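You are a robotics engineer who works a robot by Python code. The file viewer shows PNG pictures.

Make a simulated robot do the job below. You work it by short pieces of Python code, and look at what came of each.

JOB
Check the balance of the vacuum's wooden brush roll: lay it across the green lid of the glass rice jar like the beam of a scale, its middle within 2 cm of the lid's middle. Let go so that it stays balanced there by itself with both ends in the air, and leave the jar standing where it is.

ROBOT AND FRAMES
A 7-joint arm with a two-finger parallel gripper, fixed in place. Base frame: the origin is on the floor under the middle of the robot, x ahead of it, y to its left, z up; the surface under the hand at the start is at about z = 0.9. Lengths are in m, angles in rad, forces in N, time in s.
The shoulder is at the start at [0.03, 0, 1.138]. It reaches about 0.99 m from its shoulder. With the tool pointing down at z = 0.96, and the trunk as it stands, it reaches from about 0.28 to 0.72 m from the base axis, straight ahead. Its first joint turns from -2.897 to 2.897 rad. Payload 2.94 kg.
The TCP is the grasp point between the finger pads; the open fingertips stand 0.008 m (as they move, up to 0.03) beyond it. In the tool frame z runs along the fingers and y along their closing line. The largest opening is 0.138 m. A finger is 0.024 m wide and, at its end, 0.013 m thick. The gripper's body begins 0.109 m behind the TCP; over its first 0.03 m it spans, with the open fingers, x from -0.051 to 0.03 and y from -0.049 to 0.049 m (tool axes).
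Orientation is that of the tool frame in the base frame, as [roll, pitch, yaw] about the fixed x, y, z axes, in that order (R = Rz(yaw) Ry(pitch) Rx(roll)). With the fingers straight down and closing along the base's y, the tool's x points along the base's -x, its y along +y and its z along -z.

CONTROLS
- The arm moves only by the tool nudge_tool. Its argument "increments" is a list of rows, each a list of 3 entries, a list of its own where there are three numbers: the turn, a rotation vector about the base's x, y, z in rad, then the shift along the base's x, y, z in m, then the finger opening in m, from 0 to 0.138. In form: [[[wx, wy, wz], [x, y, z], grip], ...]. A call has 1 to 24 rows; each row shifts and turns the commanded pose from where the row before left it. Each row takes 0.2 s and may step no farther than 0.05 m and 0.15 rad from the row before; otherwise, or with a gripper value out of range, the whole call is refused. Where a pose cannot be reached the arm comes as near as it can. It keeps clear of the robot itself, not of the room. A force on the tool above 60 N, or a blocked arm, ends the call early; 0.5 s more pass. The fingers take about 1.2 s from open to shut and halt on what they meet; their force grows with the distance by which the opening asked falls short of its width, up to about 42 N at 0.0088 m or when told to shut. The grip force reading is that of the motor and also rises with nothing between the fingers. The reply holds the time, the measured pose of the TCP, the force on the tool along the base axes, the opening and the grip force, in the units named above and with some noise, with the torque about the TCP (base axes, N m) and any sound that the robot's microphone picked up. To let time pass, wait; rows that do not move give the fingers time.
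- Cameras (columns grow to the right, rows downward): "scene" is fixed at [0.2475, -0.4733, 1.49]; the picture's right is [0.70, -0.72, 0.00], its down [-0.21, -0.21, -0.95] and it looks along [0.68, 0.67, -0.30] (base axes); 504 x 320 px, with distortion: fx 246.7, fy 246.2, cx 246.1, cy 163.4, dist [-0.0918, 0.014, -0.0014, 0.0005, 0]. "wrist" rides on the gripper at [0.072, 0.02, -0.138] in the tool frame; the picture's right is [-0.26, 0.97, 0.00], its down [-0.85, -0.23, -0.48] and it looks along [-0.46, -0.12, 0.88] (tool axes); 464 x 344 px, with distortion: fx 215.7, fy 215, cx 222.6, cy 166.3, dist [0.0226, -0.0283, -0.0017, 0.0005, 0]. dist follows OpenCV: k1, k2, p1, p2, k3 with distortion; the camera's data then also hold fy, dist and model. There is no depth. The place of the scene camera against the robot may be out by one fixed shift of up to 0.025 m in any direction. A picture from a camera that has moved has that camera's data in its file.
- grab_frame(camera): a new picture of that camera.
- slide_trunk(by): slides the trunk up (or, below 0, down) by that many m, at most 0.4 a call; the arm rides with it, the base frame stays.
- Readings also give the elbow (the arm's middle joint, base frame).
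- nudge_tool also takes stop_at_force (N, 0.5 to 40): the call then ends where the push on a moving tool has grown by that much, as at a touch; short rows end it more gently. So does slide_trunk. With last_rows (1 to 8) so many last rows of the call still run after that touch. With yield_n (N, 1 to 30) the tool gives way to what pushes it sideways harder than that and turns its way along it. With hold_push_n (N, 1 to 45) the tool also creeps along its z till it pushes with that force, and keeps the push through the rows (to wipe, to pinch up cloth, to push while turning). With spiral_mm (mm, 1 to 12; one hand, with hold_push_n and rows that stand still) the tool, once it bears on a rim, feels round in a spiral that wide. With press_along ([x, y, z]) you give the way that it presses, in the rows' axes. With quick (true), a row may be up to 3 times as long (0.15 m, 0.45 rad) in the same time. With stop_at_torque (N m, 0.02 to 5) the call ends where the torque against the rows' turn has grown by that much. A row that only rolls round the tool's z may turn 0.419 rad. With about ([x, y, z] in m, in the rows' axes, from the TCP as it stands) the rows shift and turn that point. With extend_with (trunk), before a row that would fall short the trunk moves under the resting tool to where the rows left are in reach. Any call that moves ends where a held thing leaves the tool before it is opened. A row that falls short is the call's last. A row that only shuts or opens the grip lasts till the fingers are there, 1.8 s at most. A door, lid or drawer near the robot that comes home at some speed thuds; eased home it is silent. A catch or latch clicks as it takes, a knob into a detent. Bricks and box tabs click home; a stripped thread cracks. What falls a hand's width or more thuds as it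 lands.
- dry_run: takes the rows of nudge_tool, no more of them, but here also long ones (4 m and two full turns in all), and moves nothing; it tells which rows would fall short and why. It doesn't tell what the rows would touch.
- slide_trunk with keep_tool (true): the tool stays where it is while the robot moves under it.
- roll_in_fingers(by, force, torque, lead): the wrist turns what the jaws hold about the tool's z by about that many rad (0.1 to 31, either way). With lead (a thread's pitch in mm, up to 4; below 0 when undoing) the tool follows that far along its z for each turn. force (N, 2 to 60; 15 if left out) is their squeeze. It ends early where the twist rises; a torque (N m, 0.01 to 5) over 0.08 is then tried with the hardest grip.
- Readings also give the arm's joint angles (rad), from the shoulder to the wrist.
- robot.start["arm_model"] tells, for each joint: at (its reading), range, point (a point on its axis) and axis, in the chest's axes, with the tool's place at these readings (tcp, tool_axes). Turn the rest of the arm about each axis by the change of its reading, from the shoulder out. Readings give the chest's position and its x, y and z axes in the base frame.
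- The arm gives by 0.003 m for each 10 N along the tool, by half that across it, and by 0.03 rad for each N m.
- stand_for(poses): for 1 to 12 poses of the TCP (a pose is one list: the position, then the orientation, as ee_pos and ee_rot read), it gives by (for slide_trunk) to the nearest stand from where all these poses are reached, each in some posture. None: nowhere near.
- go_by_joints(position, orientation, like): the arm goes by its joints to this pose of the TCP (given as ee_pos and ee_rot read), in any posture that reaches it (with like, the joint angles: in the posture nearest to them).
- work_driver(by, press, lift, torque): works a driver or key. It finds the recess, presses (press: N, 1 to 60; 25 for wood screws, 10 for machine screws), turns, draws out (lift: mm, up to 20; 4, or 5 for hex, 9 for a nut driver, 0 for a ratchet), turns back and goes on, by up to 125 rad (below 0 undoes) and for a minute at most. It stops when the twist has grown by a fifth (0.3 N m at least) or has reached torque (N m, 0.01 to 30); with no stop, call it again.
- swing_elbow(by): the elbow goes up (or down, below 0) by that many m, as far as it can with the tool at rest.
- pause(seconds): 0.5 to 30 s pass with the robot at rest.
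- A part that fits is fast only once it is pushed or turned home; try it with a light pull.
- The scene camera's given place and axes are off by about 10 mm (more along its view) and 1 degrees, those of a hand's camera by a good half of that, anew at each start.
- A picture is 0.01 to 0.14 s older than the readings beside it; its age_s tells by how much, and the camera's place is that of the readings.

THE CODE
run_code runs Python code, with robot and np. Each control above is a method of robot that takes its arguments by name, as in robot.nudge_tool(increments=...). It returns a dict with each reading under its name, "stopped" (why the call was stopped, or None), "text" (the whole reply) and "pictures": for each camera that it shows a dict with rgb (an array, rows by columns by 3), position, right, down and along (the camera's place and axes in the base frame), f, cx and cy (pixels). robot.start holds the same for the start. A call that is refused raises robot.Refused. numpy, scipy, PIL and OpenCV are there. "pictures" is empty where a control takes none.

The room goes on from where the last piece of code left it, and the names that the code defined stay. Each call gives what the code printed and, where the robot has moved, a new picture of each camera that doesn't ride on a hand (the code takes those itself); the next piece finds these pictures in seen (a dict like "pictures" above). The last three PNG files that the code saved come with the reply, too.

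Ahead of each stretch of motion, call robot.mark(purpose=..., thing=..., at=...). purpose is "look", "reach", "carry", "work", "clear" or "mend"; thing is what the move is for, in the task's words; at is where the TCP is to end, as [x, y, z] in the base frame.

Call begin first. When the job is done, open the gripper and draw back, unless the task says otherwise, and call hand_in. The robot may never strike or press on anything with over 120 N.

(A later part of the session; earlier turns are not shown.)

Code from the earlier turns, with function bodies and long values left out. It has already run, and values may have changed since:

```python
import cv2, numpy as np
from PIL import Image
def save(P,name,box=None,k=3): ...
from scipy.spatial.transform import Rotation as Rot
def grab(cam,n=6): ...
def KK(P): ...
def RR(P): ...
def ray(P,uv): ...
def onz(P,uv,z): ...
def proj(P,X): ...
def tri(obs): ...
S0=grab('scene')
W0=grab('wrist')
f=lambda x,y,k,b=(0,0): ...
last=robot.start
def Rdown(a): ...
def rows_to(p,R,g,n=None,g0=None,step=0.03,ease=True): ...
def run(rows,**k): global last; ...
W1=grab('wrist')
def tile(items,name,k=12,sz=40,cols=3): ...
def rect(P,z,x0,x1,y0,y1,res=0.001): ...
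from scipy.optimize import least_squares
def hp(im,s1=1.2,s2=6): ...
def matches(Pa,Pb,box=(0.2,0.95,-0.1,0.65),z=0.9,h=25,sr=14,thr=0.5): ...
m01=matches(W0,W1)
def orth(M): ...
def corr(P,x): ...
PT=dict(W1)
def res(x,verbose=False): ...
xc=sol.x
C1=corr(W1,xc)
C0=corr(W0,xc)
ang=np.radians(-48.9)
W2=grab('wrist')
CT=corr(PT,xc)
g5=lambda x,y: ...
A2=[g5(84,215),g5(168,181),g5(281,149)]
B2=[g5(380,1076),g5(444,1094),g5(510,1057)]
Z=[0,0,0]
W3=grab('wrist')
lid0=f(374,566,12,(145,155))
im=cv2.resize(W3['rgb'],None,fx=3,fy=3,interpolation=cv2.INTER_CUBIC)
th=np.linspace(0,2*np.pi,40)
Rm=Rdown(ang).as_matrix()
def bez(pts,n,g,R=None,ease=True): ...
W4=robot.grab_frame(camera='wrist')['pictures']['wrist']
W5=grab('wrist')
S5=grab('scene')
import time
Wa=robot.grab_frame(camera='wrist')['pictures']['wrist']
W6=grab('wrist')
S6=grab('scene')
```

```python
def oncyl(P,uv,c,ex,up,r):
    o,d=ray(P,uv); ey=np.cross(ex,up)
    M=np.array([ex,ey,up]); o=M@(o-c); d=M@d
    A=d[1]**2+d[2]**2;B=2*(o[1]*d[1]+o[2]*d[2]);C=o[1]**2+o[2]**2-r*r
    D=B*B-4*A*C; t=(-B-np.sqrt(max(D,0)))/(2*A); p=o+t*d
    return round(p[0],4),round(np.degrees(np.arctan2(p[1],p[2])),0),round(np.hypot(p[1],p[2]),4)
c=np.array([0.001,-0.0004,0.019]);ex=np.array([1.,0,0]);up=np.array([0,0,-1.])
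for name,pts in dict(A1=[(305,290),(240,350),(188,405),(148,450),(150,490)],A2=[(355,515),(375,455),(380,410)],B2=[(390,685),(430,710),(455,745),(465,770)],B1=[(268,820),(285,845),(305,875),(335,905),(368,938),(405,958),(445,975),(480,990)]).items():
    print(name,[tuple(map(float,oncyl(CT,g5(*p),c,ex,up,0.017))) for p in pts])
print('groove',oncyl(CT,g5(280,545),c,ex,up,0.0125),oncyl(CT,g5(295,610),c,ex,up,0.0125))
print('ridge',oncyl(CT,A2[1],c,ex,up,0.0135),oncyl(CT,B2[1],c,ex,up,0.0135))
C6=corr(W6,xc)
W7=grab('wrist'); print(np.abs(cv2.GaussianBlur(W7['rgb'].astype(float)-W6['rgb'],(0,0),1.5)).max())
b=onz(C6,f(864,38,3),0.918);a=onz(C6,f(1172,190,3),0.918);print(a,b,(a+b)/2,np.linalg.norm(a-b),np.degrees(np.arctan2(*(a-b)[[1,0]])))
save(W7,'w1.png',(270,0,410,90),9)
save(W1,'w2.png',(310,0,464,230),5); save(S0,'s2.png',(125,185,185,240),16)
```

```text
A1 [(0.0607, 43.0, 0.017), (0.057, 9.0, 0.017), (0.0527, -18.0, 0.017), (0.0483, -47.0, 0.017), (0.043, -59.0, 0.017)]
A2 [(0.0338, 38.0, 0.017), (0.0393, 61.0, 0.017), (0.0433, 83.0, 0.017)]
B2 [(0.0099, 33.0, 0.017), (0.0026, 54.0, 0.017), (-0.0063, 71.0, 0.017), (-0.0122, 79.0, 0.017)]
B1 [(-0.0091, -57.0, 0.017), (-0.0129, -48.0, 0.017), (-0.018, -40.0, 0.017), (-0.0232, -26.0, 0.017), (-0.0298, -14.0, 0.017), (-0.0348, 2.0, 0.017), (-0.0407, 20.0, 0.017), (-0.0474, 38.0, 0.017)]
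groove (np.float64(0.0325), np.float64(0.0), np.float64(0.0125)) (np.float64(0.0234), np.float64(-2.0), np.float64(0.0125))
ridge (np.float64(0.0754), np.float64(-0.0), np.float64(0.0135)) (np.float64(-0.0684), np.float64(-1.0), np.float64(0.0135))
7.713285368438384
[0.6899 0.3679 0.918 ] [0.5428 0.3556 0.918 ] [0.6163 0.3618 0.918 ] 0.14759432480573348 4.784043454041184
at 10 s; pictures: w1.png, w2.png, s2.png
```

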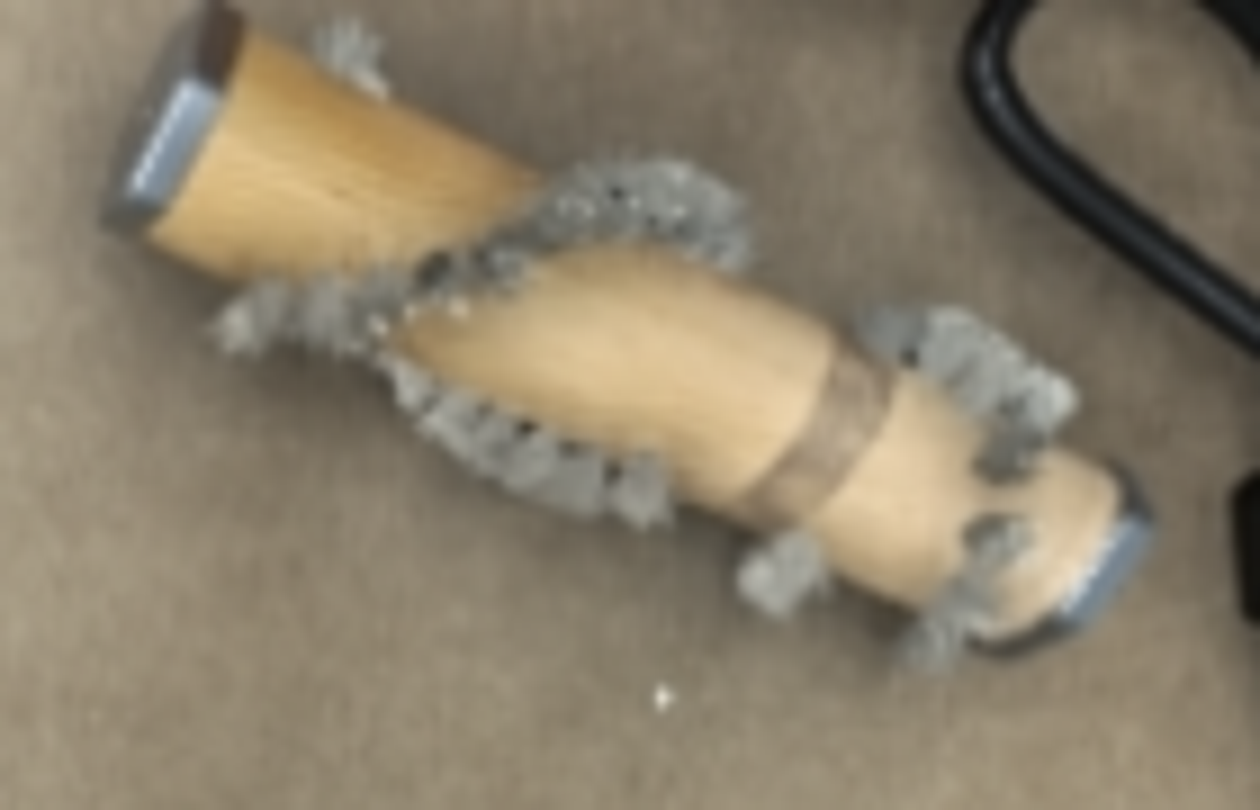

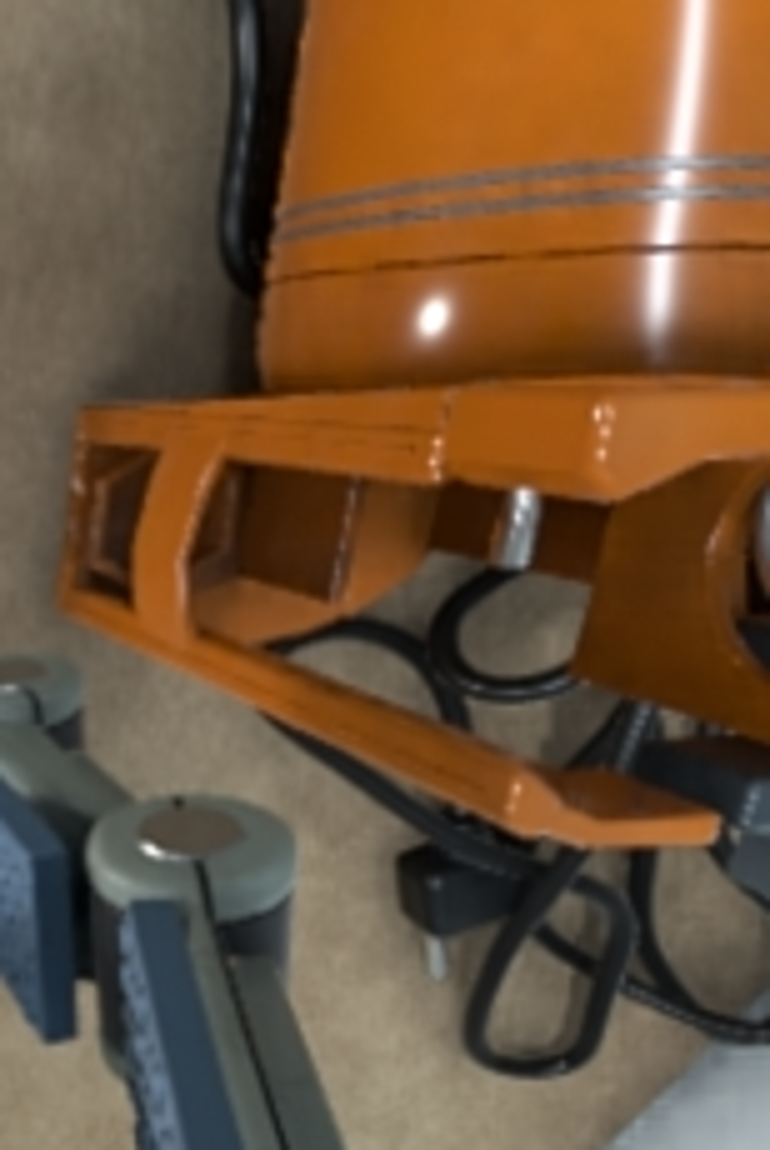

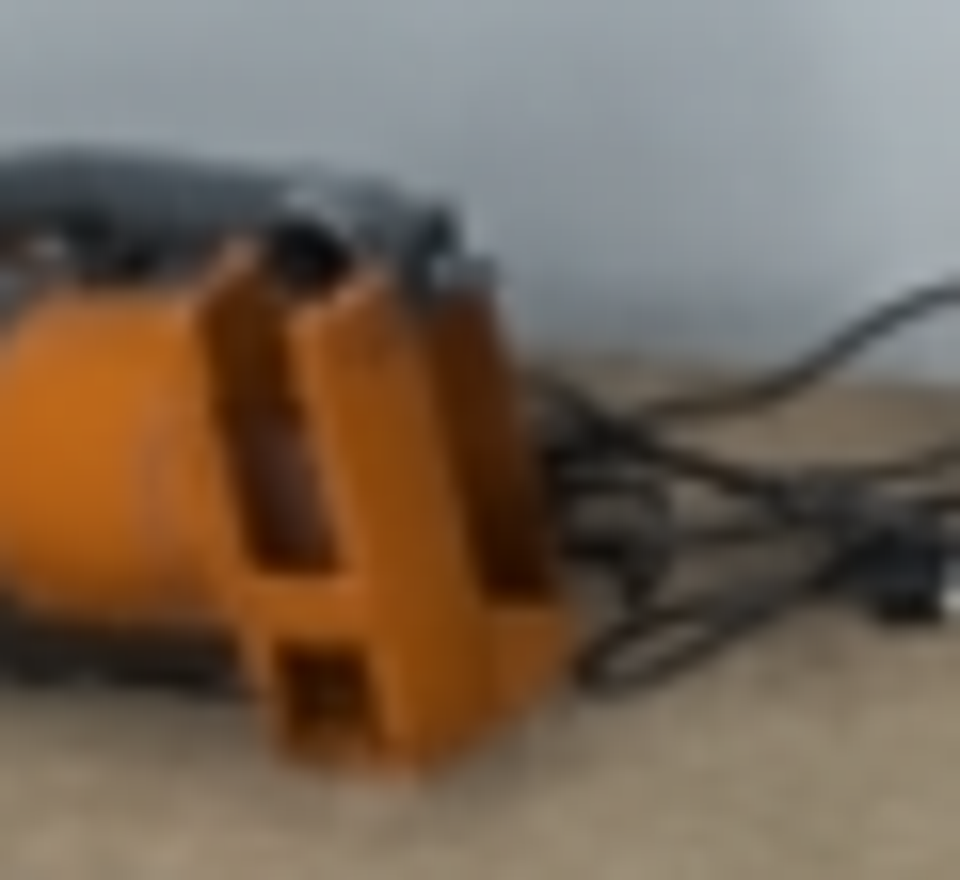

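```python
m06=matches(W0,W6); m16=matches(W1,W6); m12=matches(W1,W2); print(len(m06),len(m16),len(m12))
pairs=[(W0,W1,m01),(W0,W6,m06),(W1,W6,m16),(W1,W2,m12)]
pairs=[p for p in pairs if len(p[2])>4]
sol=least_squares(res,xc,x_scale=0.01,loss='soft_l1'); xc=sol.x; print(xc); res(xc,True)
C0,C1,C2,C6,CT=[corr(P,xc) for P in (W0,W1,W2,W7,PT)]
e=np.array([(onz(C0,m[0],xc[6])-onz(C6,m[1],xc[6])) for m in m06]).mean(0); C0['position']=C0['position']-e
zt=xc[6]
L,eL=tri([(C0,lid0),(C6,f(615,770,3))]); print('lid',L,eL)
pts=[(L,f(443,532,12,(170,215))),(onz(C6,f(1166,612,3),zt),f(1188,335,8,(90,185))),
 (tri([(C0,f(795,668,3)),(C6,f(1078,553,3))])[0],f(572,185,12,(170,215))),
 (onz(C6,f(155,54,3),zt+.003),f(260,886,3)),(onz(C6,f(93,213,3),zt+.003),f(257,944,3)),
 (np.array([0.4402,0.408,0.918]),f(195,482,8,(90,185))),(np.array([0.5385,0.295,0.918]),f(495,495,8,(90,185))),
 (onz(C6,f(1245,247,3),zt+.008),f(785,297,8,(90,185)))]
def rs(x): 
    Q=corr(S0,x); return np.r_[np.concatenate([proj(Q,X)[0]-uv for X,uv in pts])/0.6,x[:3]/0.017,x[3:]/0.015]
xs=least_squares(rs,np.zeros(6),x_scale=.01).x; print(xs,rs(xs)); CS=corr(S0,xs)
gs=lambda x,y:f(x,y,16,(125,185)); gw=lambda x,y:f(x,y,5,(310,0))
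for n,a_,b_ in [('front top',gs(305,325),gw(515,800)),('front top2',gs(375,270),gw(570,815)),('rear top',gs(195,310),gw(440,440)),('rear top2',gs(235,243),gw(603,440)),('front bottom',gs(415,778),gw(60,605)),('rear bottom',gs(275,765),gw(80,410)),('front tip',gs(400,280),gw(718,828))]:
    print(n,tri([(CS,a_),(C1,b_)]))
g9=lambda x,y:f(x,y,9,(270,0))
zc=zt+0.0195
b=(onz(C6,g9(103,222),zc)+onz(C6,g9(213,0),zc))/2;a=(onz(C6,g9(1128,468),zc)+onz(C6,g9(1000,660),zc))/2
ex=(a-b)/np.linalg.norm(a-b);print(a,b,np.linalg.norm(a-b),np.degrees(np.arctan2(ex[1],ex[0])))
c=b+ex*0.075; up=np.array([0,0,1.])
for p in [(235,330),(345,45),(430,270),(570,205),(640,495),(775,575),(1005,455),(995,540)]: print(p,[float(v) for v in oncyl(C6,g9(*p),c,ex,up,0.018)])
for p in [(165,212),(222,92),(1058,610),(1122,515)]: print('hex',[float(v) for v in oncyl(C6,g9(*p),c,ex,up,0.0137)])
```

```text
84 23 36
[-0.0083  0.001   0.0114 -0.0052 -0.0011  0.0082  0.8964  0.0118  0.0076
  0.026 ]
tex [0.0017 0.0001] [0.0002 0.0003]
tex [0.0025 0.0006] [0.0003 0.0004]
tex [0.0007 0.0009] [0.0002 0.0006]
tex [-0.0008  0.002 ] [0.0006 0.0007]
fing [ 0.2725 -0.055  -0.1879  0.5148 -0.0114  0.1818 -0.4637 -0.2235]
fing [ 0.149  -0.2348 -0.0487 -0.0424 -0.1012  0.0392  0.0822  0.3351]
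lid [0.5886 0.0184 0.9901] [0.0004, 0.0004]
[-0.0042  0.008   0.0079  0.0025  0.0098 -0.0218] [-0.5528 -0.0823 -1.0767 -1.1326  1.8901  1.8219 -1.2784  0.306   0.8484
  0.305   0.5308 -0.9244 -0.0307 -0.184  -0.1832 -0.1712 -0.2462  0.4723
  0.4666  0.1638  0.6565 -1.4515]
front top (array([0.5831, 0.4202, 1.0309]), [0.0001, 0.0001])
front top2 (array([0.6003, 0.4227, 1.0324]), [0.0069, 0.0069])
rear top (array([0.5588, 0.4505, 1.0235]), [0.0106, 0.0106])
rear top2 (array([0.5736, 0.4589, 1.0314]), [0.0133, 0.0133])
front bottom (array([0.5875, 0.407 , 0.9008]), [0.0, 0.0])
rear bottom (array([0.565 , 0.444 , 0.8978]), [0.0001, 0.0001])
front tip (array([0.6135, 0.4297, 1.0296]), [0.0, 0.0])
[0.6878 0.3676 0.9159] [0.5425 0.3562 0.9159] 0.14583072395141006 4.4780163962404975
(235, 330) [-0.0544, 80.0, 0.018]
(345, 45) [-0.0599, -40.0, 0.018]
(430, 270) [-0.0387, 17.0, 0.018]
(570, 205) [-0.0261, -23.0, 0.018]
(640, 495) [0.0049, 61.0, 0.018]
(775, 575) [0.0296, 70.0, 0.018]
(1005, 455) [0.0427, -14.0, 0.018]
(995, 540) [0.0482, 14.0, 0.018]
hex [-0.0707, 50.0, 0.0137]
hex [-0.0713, -9.0, 0.0137]
hex [0.066, 31.0, 0.0137]
hex [0.0657, -24.0, 0.0137]
at 10 s; pictures: none, as the robot has not moved
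```

```python
ang=np.radians(4.6)
robot.mark(purpose='mend',thing='wooden brush roll',at=[0.546,0.3565,0.934])
run(bez([[0.540,0.34,1.08],[0.546,0.3565,0.985]],13,0.055,R=Rdown(ang)))
st8=last; W8=grab('wrist'); S8=grab('scene')
save(W8,'w.png');save(W8,'w1.png',(185,115,295,275),8)
```

```text
clock: 13.2
ee_pos: [0.5458, 0.3573, 0.9851]
ee_rot: [3.141, 0.001, -3.058]
contact_force: [0.0, -0.3, -0.7]
moment: [0.01, 0.02, 0.02]
width: 0.0546
grip_force: 0.1
joint angles: [-0.534, 0.836, 0.138, 1.122, -0.11, 1.19, 0.583]
elbow: [0.2787, 0.1524, 1.3558]
joints allow a turn about the tool's z of: [2.793, -4.014]
trunk travel left (down, up): [-0.358, 0.095]
chest position: [0.0004, 0.0, 1.138]
chest axes: [[1.0, 0.0, -0.0001], [0.0, 1.0, -0.0001], [0.0001, 0.0001, 1.0]]
at 13 s; pictures: scene, w.png, w1.png
```

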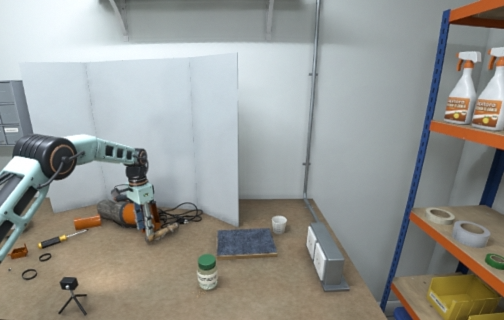

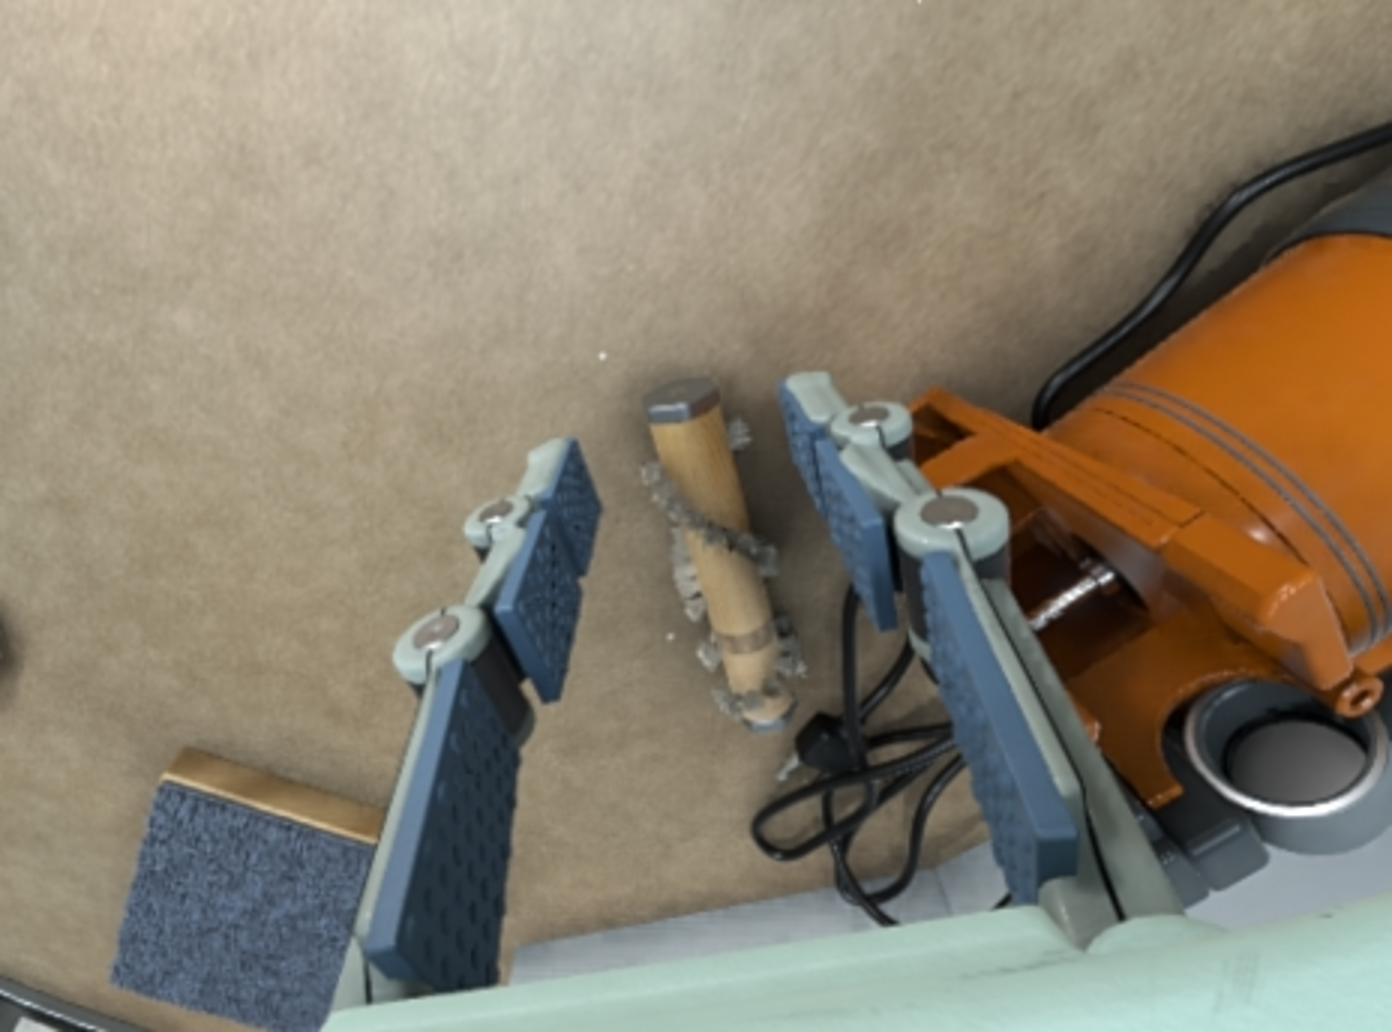

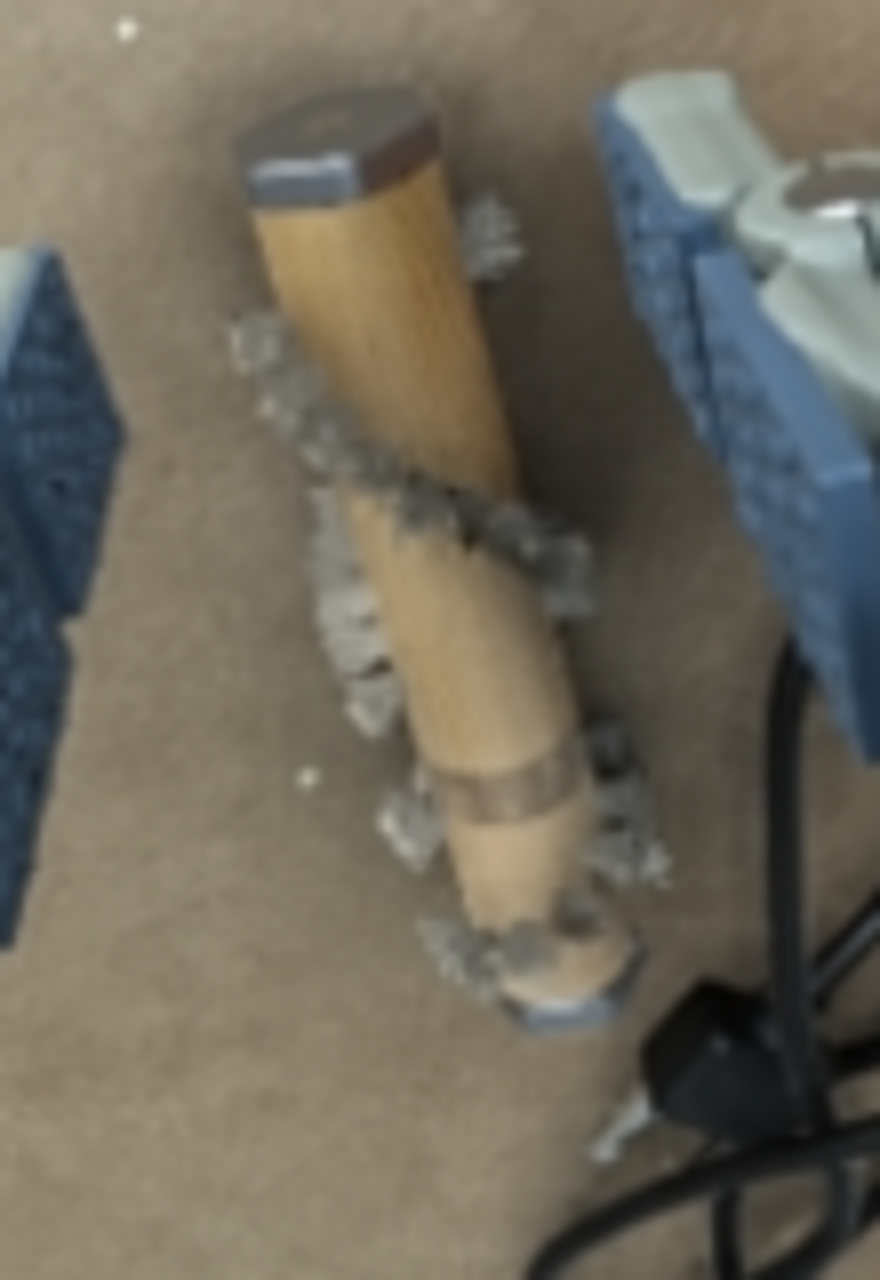

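```python
C8=corr(W8,xc); g8=lambda x,y:f(x,y,8,(185,115))
m68=matches(W7,W8); e=np.array([(onz(C6,m[0],zt)-onz(C8,m[1],zt)) for m in m68]); print(len(m68),e.mean(0),e.std(0))
C6b=dict(C6);C6b['position']=C6['position']-e.mean(0)
for n,p,q in [('ridge out',g9(192,78),g8(355,155)),('ridge in',g9(222,92),g8(362,200)),('left v out',g9(130,198),g8(247,170)),('left v in',g9(165,212),g8(253,208)),('tuft L',g9(228,332),g8(245,345)),('tuft R',g9(345,40),g8(505,235)),('A first',g9(768,585),g8(398,828)),('B first',g9(640,505),g8(368,712)),('hexA',g9(1075,630),g8(530,1032)),('hexA2',g9(1152,530),g8(612,1020))]:
    print(n,tri([(C6b,p),(C8,q)]))
def tufts(uB=(0.0075,-0.052),nB=13,uA=(0.031,0.060),nA=7):
    return [(u,p+o) for o in (0,180) for u,p in list(zip(np.linspace(*uB,nB),np.linspace(0,180,nB)))+list(zip(np.linspace(*uA,nA),np.linspace(0,180,nA)))]
def overlay(P,c,ex,up,ph,box,k,name,hx=(0,0),Lh=0.075,rw=0.0125,**kw):
    im=np.array(Image.fromarray(P['rgb']).crop(box).resize(((box[2]-box[0])*k,(box[3]-box[1])*k),Image.BICUBIC)); ey=np.cross(ex,up)
    px=lambda X:((proj(P,X)-box[:2]+.5)*k).astype(np.int32)
    d=lambda p:np.cos(np.radians(p))*up+np.sin(np.radians(p))*ey
    for u,p in tufts(**kw):
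        q=px([c+u*ex+rw*d(p+ph),c+u*ex+0.0195*d(p+ph)])
        vis=np.dot(d(p+ph),P['position']-c)>-0.1
        if vis: cv2.line(im,tuple(q[0]),tuple(q[1]),(255,0,0),1); cv2.circle(im,tuple(q[1]),3,(255,0,0),-1)
    for s,h in zip((1,-1),hx): cv2.polylines(im,[px([c+s*Lh*ex+rw/np.cos(np.pi/6)*d(h+60*i) for i in range(6)])],True,(0,255,0),1)
    Image.fromarray(im).save(name)
for z in (0.914,0.916,0.918): print(onz(C8,g8(335,127),z),onz(C8,g8(245,345),z),onz(C8,g8(505,235),z),onz(C8,g8(250,312),z),onz(C8,g8(492,195),z))
```

```text
15 [-0.0009  0.0005  0.    ] [0.0004 0.0003 0.    ]
ridge out (array([0.5433, 0.3585, 0.9258]), [0.0002, 0.0002])
ridge in (array([0.547 , 0.3582, 0.9299]), [0.0002, 0.0002])
left v out (array([0.544 , 0.3454, 0.9222]), [0.0001, 0.0001])
left v in (array([0.5482, 0.3455, 0.9245]), [0.0004, 0.0004])
tuft L (array([0.5649, 0.3395, 0.9229]), [0.0016, 0.0016])
tuft R (array([0.5622, 0.3742, 0.9114]), [0.0008, 0.0008])
A first (array([0.6493, 0.3459, 0.9217]), [0.0002, 0.0002])
B first (array([0.6255, 0.3456, 0.9238]), [0.0001, 0.0001])
hexA (array([0.6892, 0.3594, 0.9273]), [0.0005, 0.0005])
hexA2 (array([0.6879, 0.3726, 0.9288]), [0.0001, 0.0001])
[0.5435 0.3562 0.914 ] [0.5706 0.3393 0.914 ] [0.5617 0.3746 0.914 ] [0.566  0.3409 0.914 ] [0.556  0.3738 0.914 ]
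[0.5428 0.3563 0.916 ] [0.5696 0.3396 0.916 ] [0.5608 0.3745 0.916 ] [0.5651 0.3412 0.916 ] [0.5552 0.3737 0.916 ]
[0.5421 0.3564 0.918 ] [0.5686 0.3398 0.918 ] [0.5599 0.3744 0.918 ] [0.5642 0.3414 0.918 ] [0.5544 0.3736 0.918 ]
at 13 s; pictures: none, as the robot has not moved
```

```python
bE=np.array([0.5428,0.3563,0.916]); a_=np.radians(4.3); ex=np.array([np.cos(a_),np.sin(a_),0]); Lh=0.0735; c=bE+Lh*ex
kw=dict(uB=(0.0085,-0.053),nB=13,uA=(0.032,0.058),nA=7)
overlay(C8,c,ex,up,72,(195,115,275,255),8,'o1.png',hx=(30,0),Lh=Lh,**kw)
overlay(C6b,c,ex,up,72,(270,0,410,90),9,'o2.png',hx=(30,0),Lh=Lh,**kw)
overlay(CT,np.array([0.002,-0.0004,0.021]),np.array([1.,0,0]),np.array([0,0,-1.]),42,(160,10,300,250),5,'o3.png',hx=(0,0),Lh=Lh,**kw) if False else None
CT2=dict(CT);CT2['rgb']=W2['rgb']
overlay(CT2,np.array([0.002,-0.0004,0.021]),np.array([1.,0,0]),np.array([0,0,-1.]),42,(160,10,300,250),5,'o3.png',hx=(0,0),Lh=Lh,**kw)
```

```text
at 13 s; pictures: o1.png, o2.png, o3.png
```

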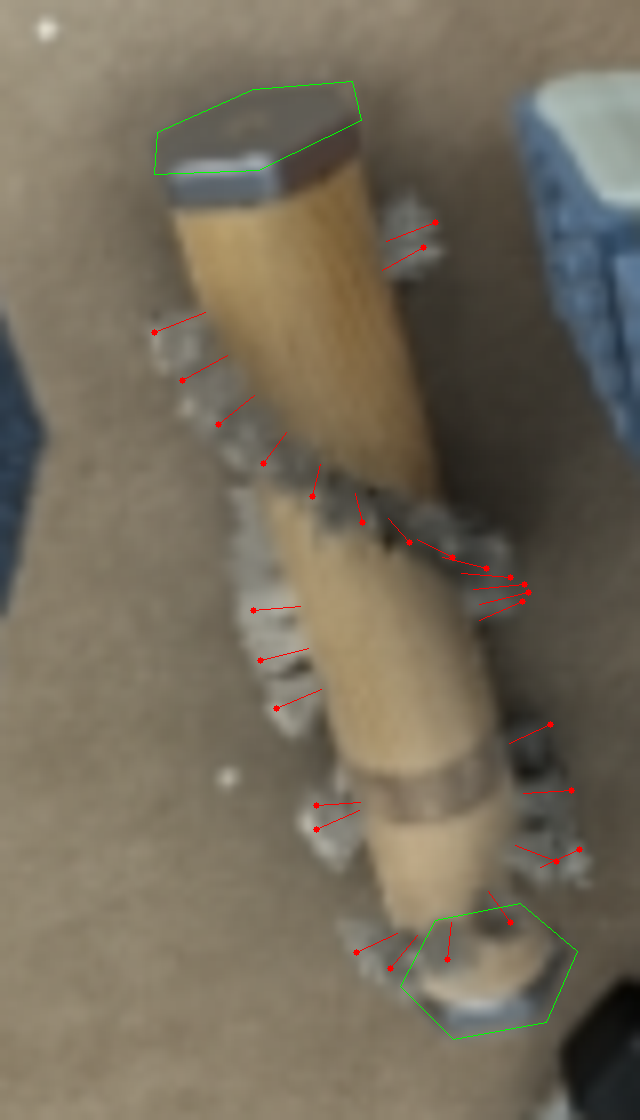

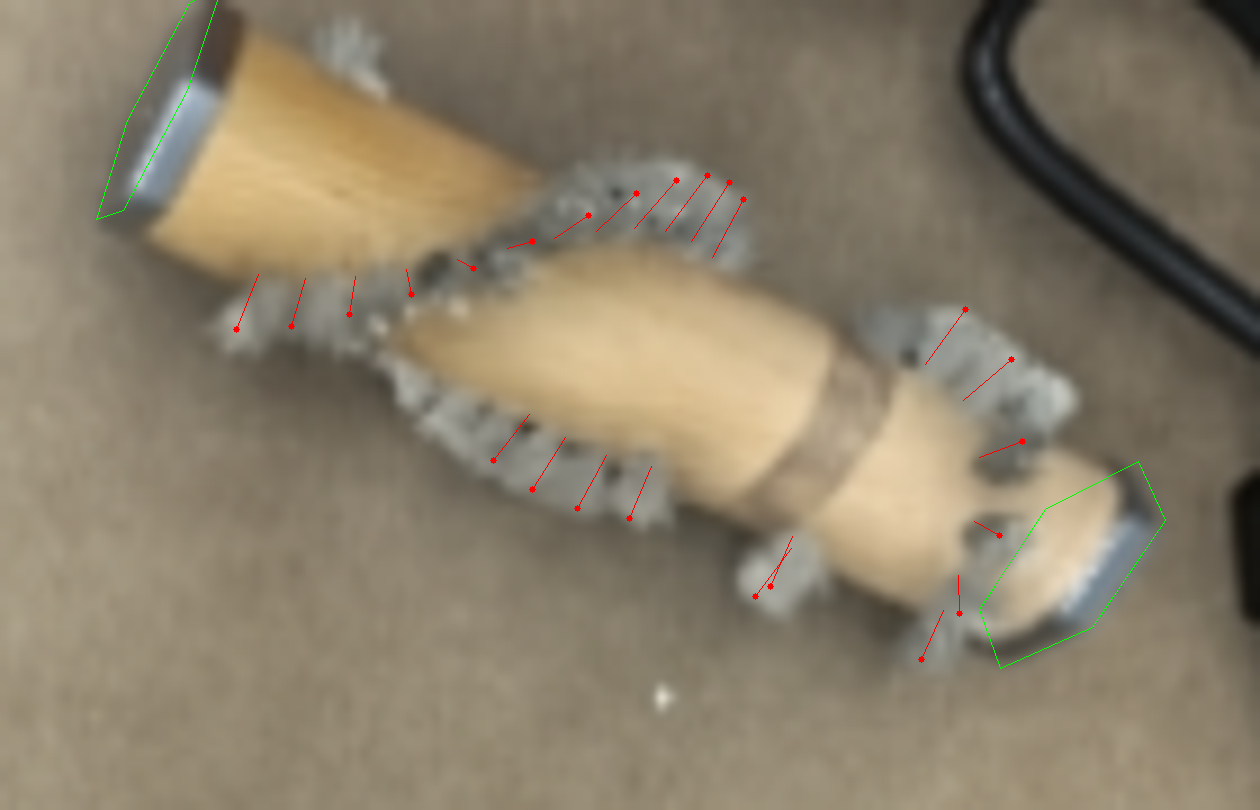

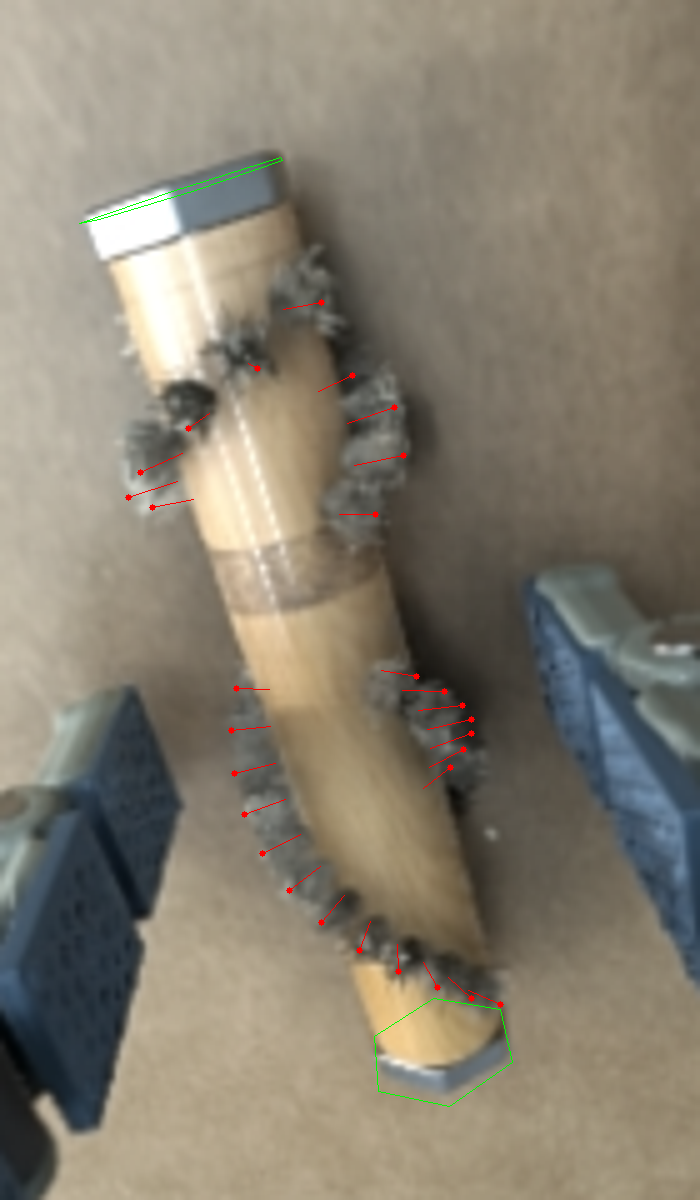

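```python
ang=np.radians(4.3)
run(rows_to([0.5463,0.3567,0.934],Rdown(ang),0.046,g0=0.055,n=6))
st9=last; W9=grab('wrist'); S9=grab('scene')
save(W9,'w.png');save(W9,'w1.png',(175,110,305,290),7)
def inT(W): 
    Q=dict(CT);Q['rgb']=W['rgb'];return Q
```

```text
clock: 14.6
ee_pos: [0.5458, 0.3568, 0.9324]
ee_rot: [-3.14, 0.0, -3.073]
contact_force: [0.1, 0.6, 0.7]
moment: [0.0, 0.02, -0.02]
width: 0.0476
grip_force: 0.0
joint angles: [-0.536, 0.894, 0.127, 1.164, -0.113, 1.089, 0.599]
elbow: [0.2865, 0.1591, 1.3383]
joints allow a turn about the tool's z of: [2.793, -4.014]
trunk travel left (down, up): [-0.358, 0.095]
chest position: [0.0003, 0.0, 1.138]
chest axes: [[1.0, 0.0, -0.0001], [0.0, 1.0, 0.0], [0.0001, 0.0, 1.0]]
at 15 s; pictures: scene, w.png, w1.png
```

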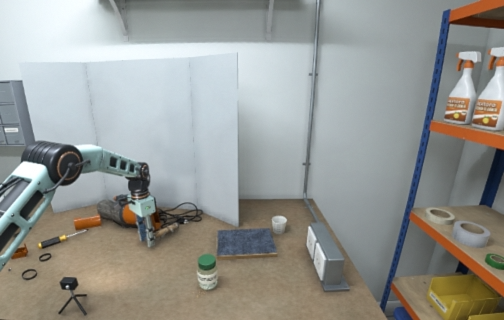

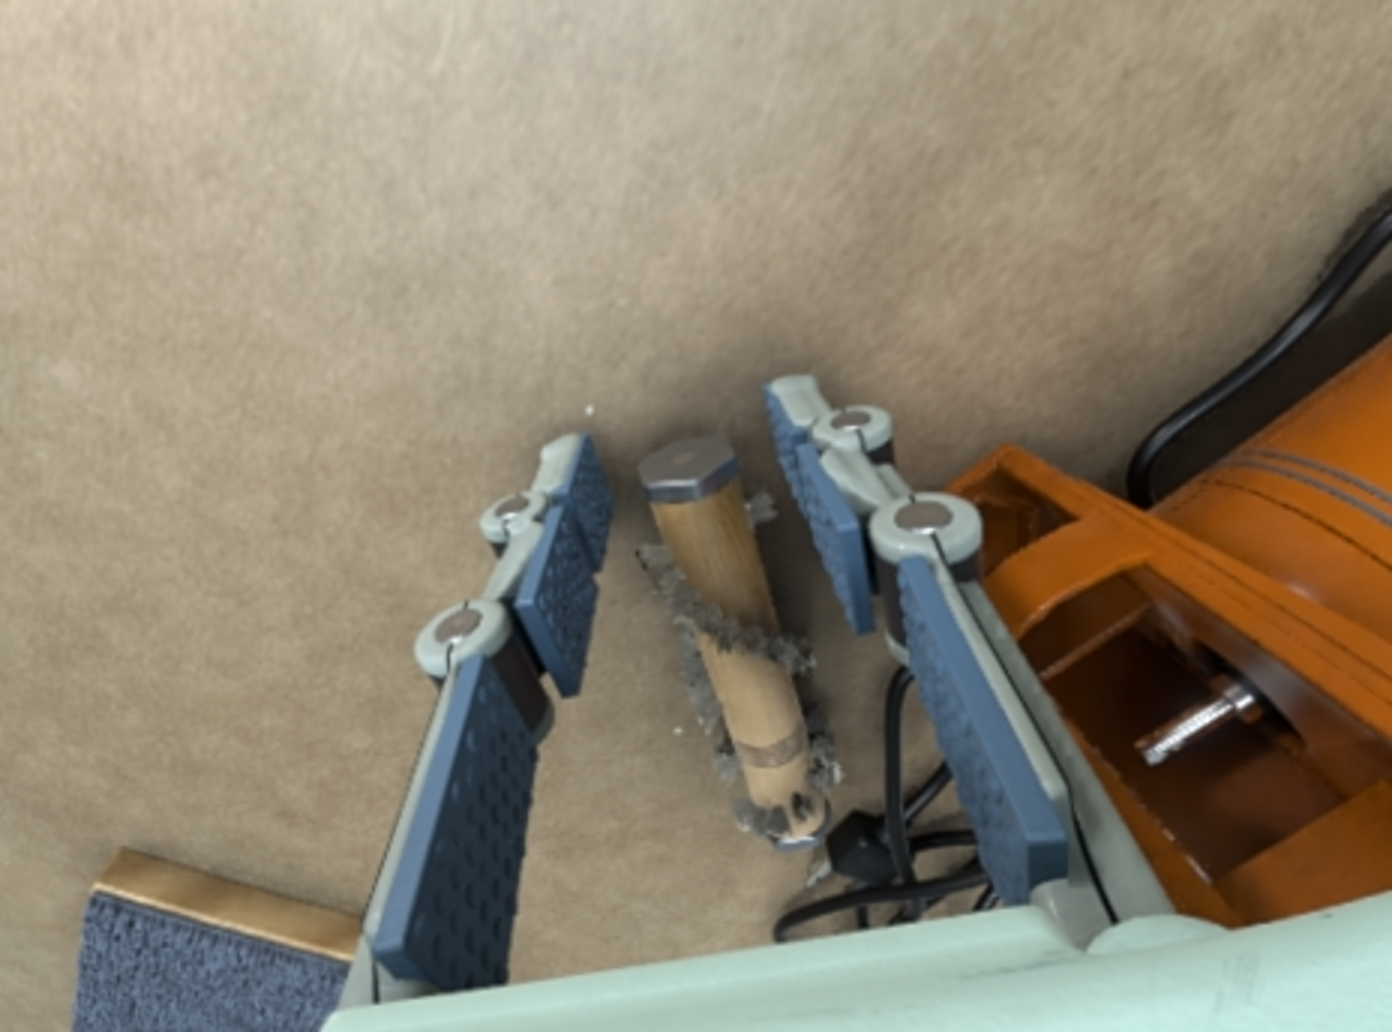

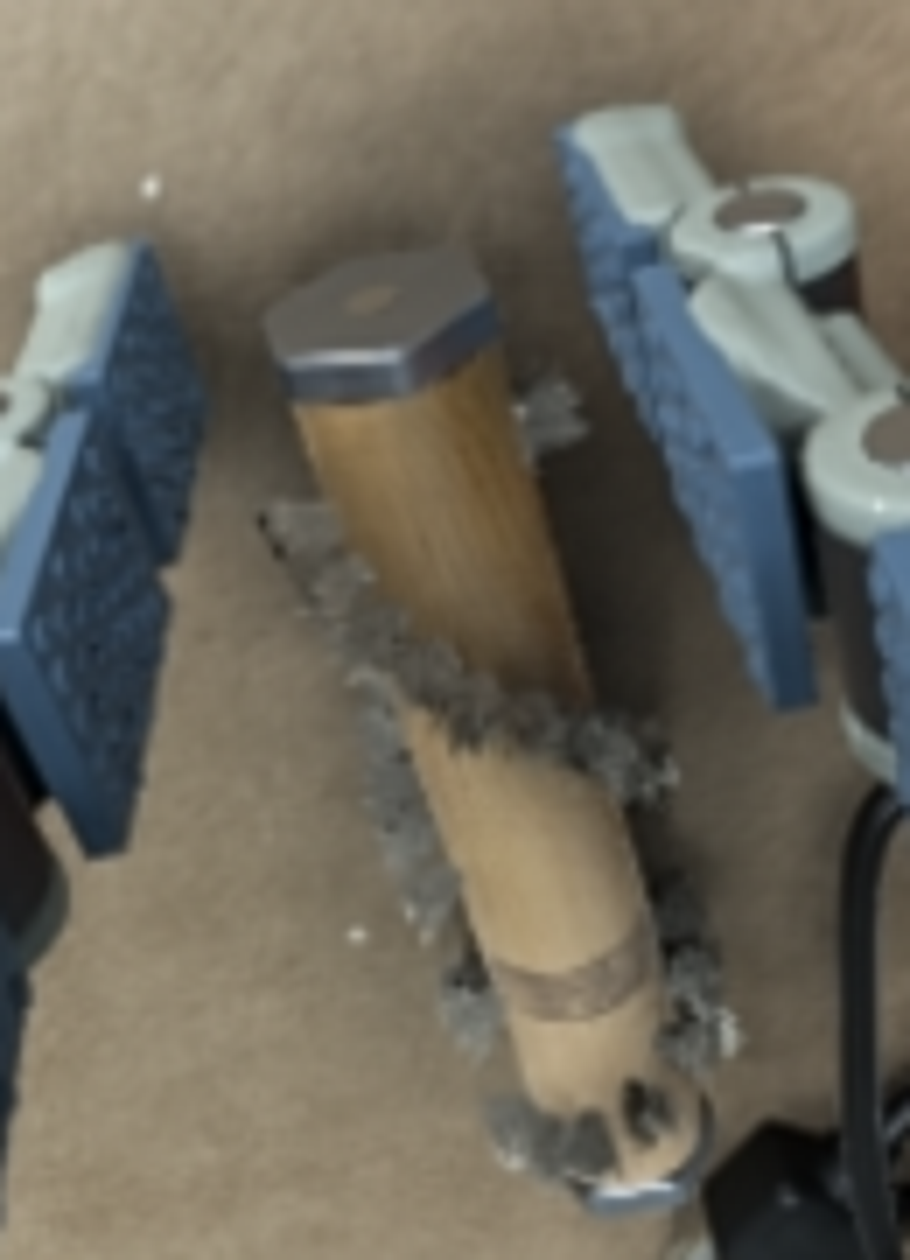

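```python
g7=lambda x,y:f(x,y,7,(175,110)); C9=corr(W9,xc)
print('axle',tri([(C8,g8(330,123)),(C9,g7(372,300))]),'speck',tri([(C8,g8(126,29)),(C9,g7(150,186))]),tri([(C8,g8(307,777)),(C9,g7(357,935))]))
for z in (0.013,0.015,0.017):
    print(z,'axle',onz(CT,g7(372,300),z),'tuftL edge',onz(CT,g7(275,503),z-0.006),'tuftR edge',onz(CT,g7(555,378),z+0.008),'far hex',onz(CT,g7(640,1210),z-0.012),'flats',onz(CT,g7(273,345),z),onz(CT,g7(478,270),z))
```

```text
axle (array([0.5402, 0.3568, 0.9222]), [0.0007, 0.0007]) speck (array([0.5326, 0.332 , 0.8945]), [0.0009, 0.0009]) (array([0.6554, 0.3323, 0.9006]), [0.0009, 0.0009])
0.013 axle [0.0047 0.0004 0.013 ] tuftL edge [-0.0134 -0.0156  0.007 ] tuftR edge [-0.0144  0.0173  0.021 ] far hex [-0.1402  0.0009  0.001 ] flats [ 0.0024 -0.0113  0.013 ] [0.005 0.012 0.013]
0.015 axle [0.0038 0.0002 0.015 ] tuftL edge [-0.0146 -0.0161  0.009 ] tuftR edge [-0.0155  0.0174  0.023 ] far hex [-0.1433  0.0007  0.003 ] flats [ 0.0015 -0.0116  0.015 ] [0.0041 0.012  0.015 ]
0.017 axle [0.0028 0.     0.017 ] tuftL edge [-0.0159 -0.0165  0.011 ] tuftR edge [-0.0167  0.0174  0.025 ] far hex [-0.1465  0.0005  0.005 ] flats [ 0.0005 -0.012   0.017 ] [0.0032 0.012  0.017 ]
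at 15 s; pictures: none, as the robot has not moved
```

```python
run([[Z,Z,0.036],[Z,Z,0.028],[Z,Z,0.022],[Z,Z,0.012]])
W10=grab('wrist'); save(W10,'w1.png',(175,110,305,290),7)
if last['grip_force']>25 and last['width']<0.027:
    run([[Z,[0,0,d],0.012] for d in (0.002,0.005,0.007,0.005,0.002)])
    W11=grab('wrist'); S11=grab('scene'); save(W11,'w2.png',(175,110,305,290),7); save(S11,'s2.png',(125,195,195,255),14)
```

```text
clock: 16.2
ee_pos: [0.5457, 0.3567, 0.9323]
ee_rot: [-3.14, 0.0, -3.073]
contact_force: [-0.5, 0.0, -0.4]
mean force: [-0.17, 0.05, -0.11]
moment: [0.04, 0.04, 0.07]
width: 0.0238
grip_force: 37.9
joint angles: [-0.536, 0.894, 0.127, 1.164, -0.113, 1.089, 0.599]
elbow: [0.2865, 0.1591, 1.3383]
joints allow a turn about the tool's z of: [2.793, -4.014]
trunk travel left (down, up): [-0.358, 0.095]
chest position: [0.0003, 0.0, 1.138]
chest axes: [[1.0, 0.0, -0.0001], [0.0, 1.0, 0.0], [0.0001, 0.0, 1.0]]
clock: 17.7
ee_pos: [0.5453, 0.3568, 0.9538]
ee_rot: [-3.14, -0.002, -3.073]
contact_force: [0.6, 0.2, -0.3]
moment: [0.0, 0.05, 0.0]
width: 0.0238
grip_force: 36.2
joint angles: [-0.536, 0.867, 0.131, 1.152, -0.108, 1.129, 0.597]
elbow: [0.2803, 0.1536, 1.3442]
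joints allow a turn about the tool's z of: [2.793, -4.014]
trunk travel left (down, up): [-0.358, 0.095]
chest position: [0.0003, 0.0, 1.138]
chest axes: [[1.0, 0.0, -0.0001], [0.0, 1.0, 0.0], [0.0001, 0.0, 1.0]]
at 18 s; pictures: scene, w1.png, w2.png, s2.png
```

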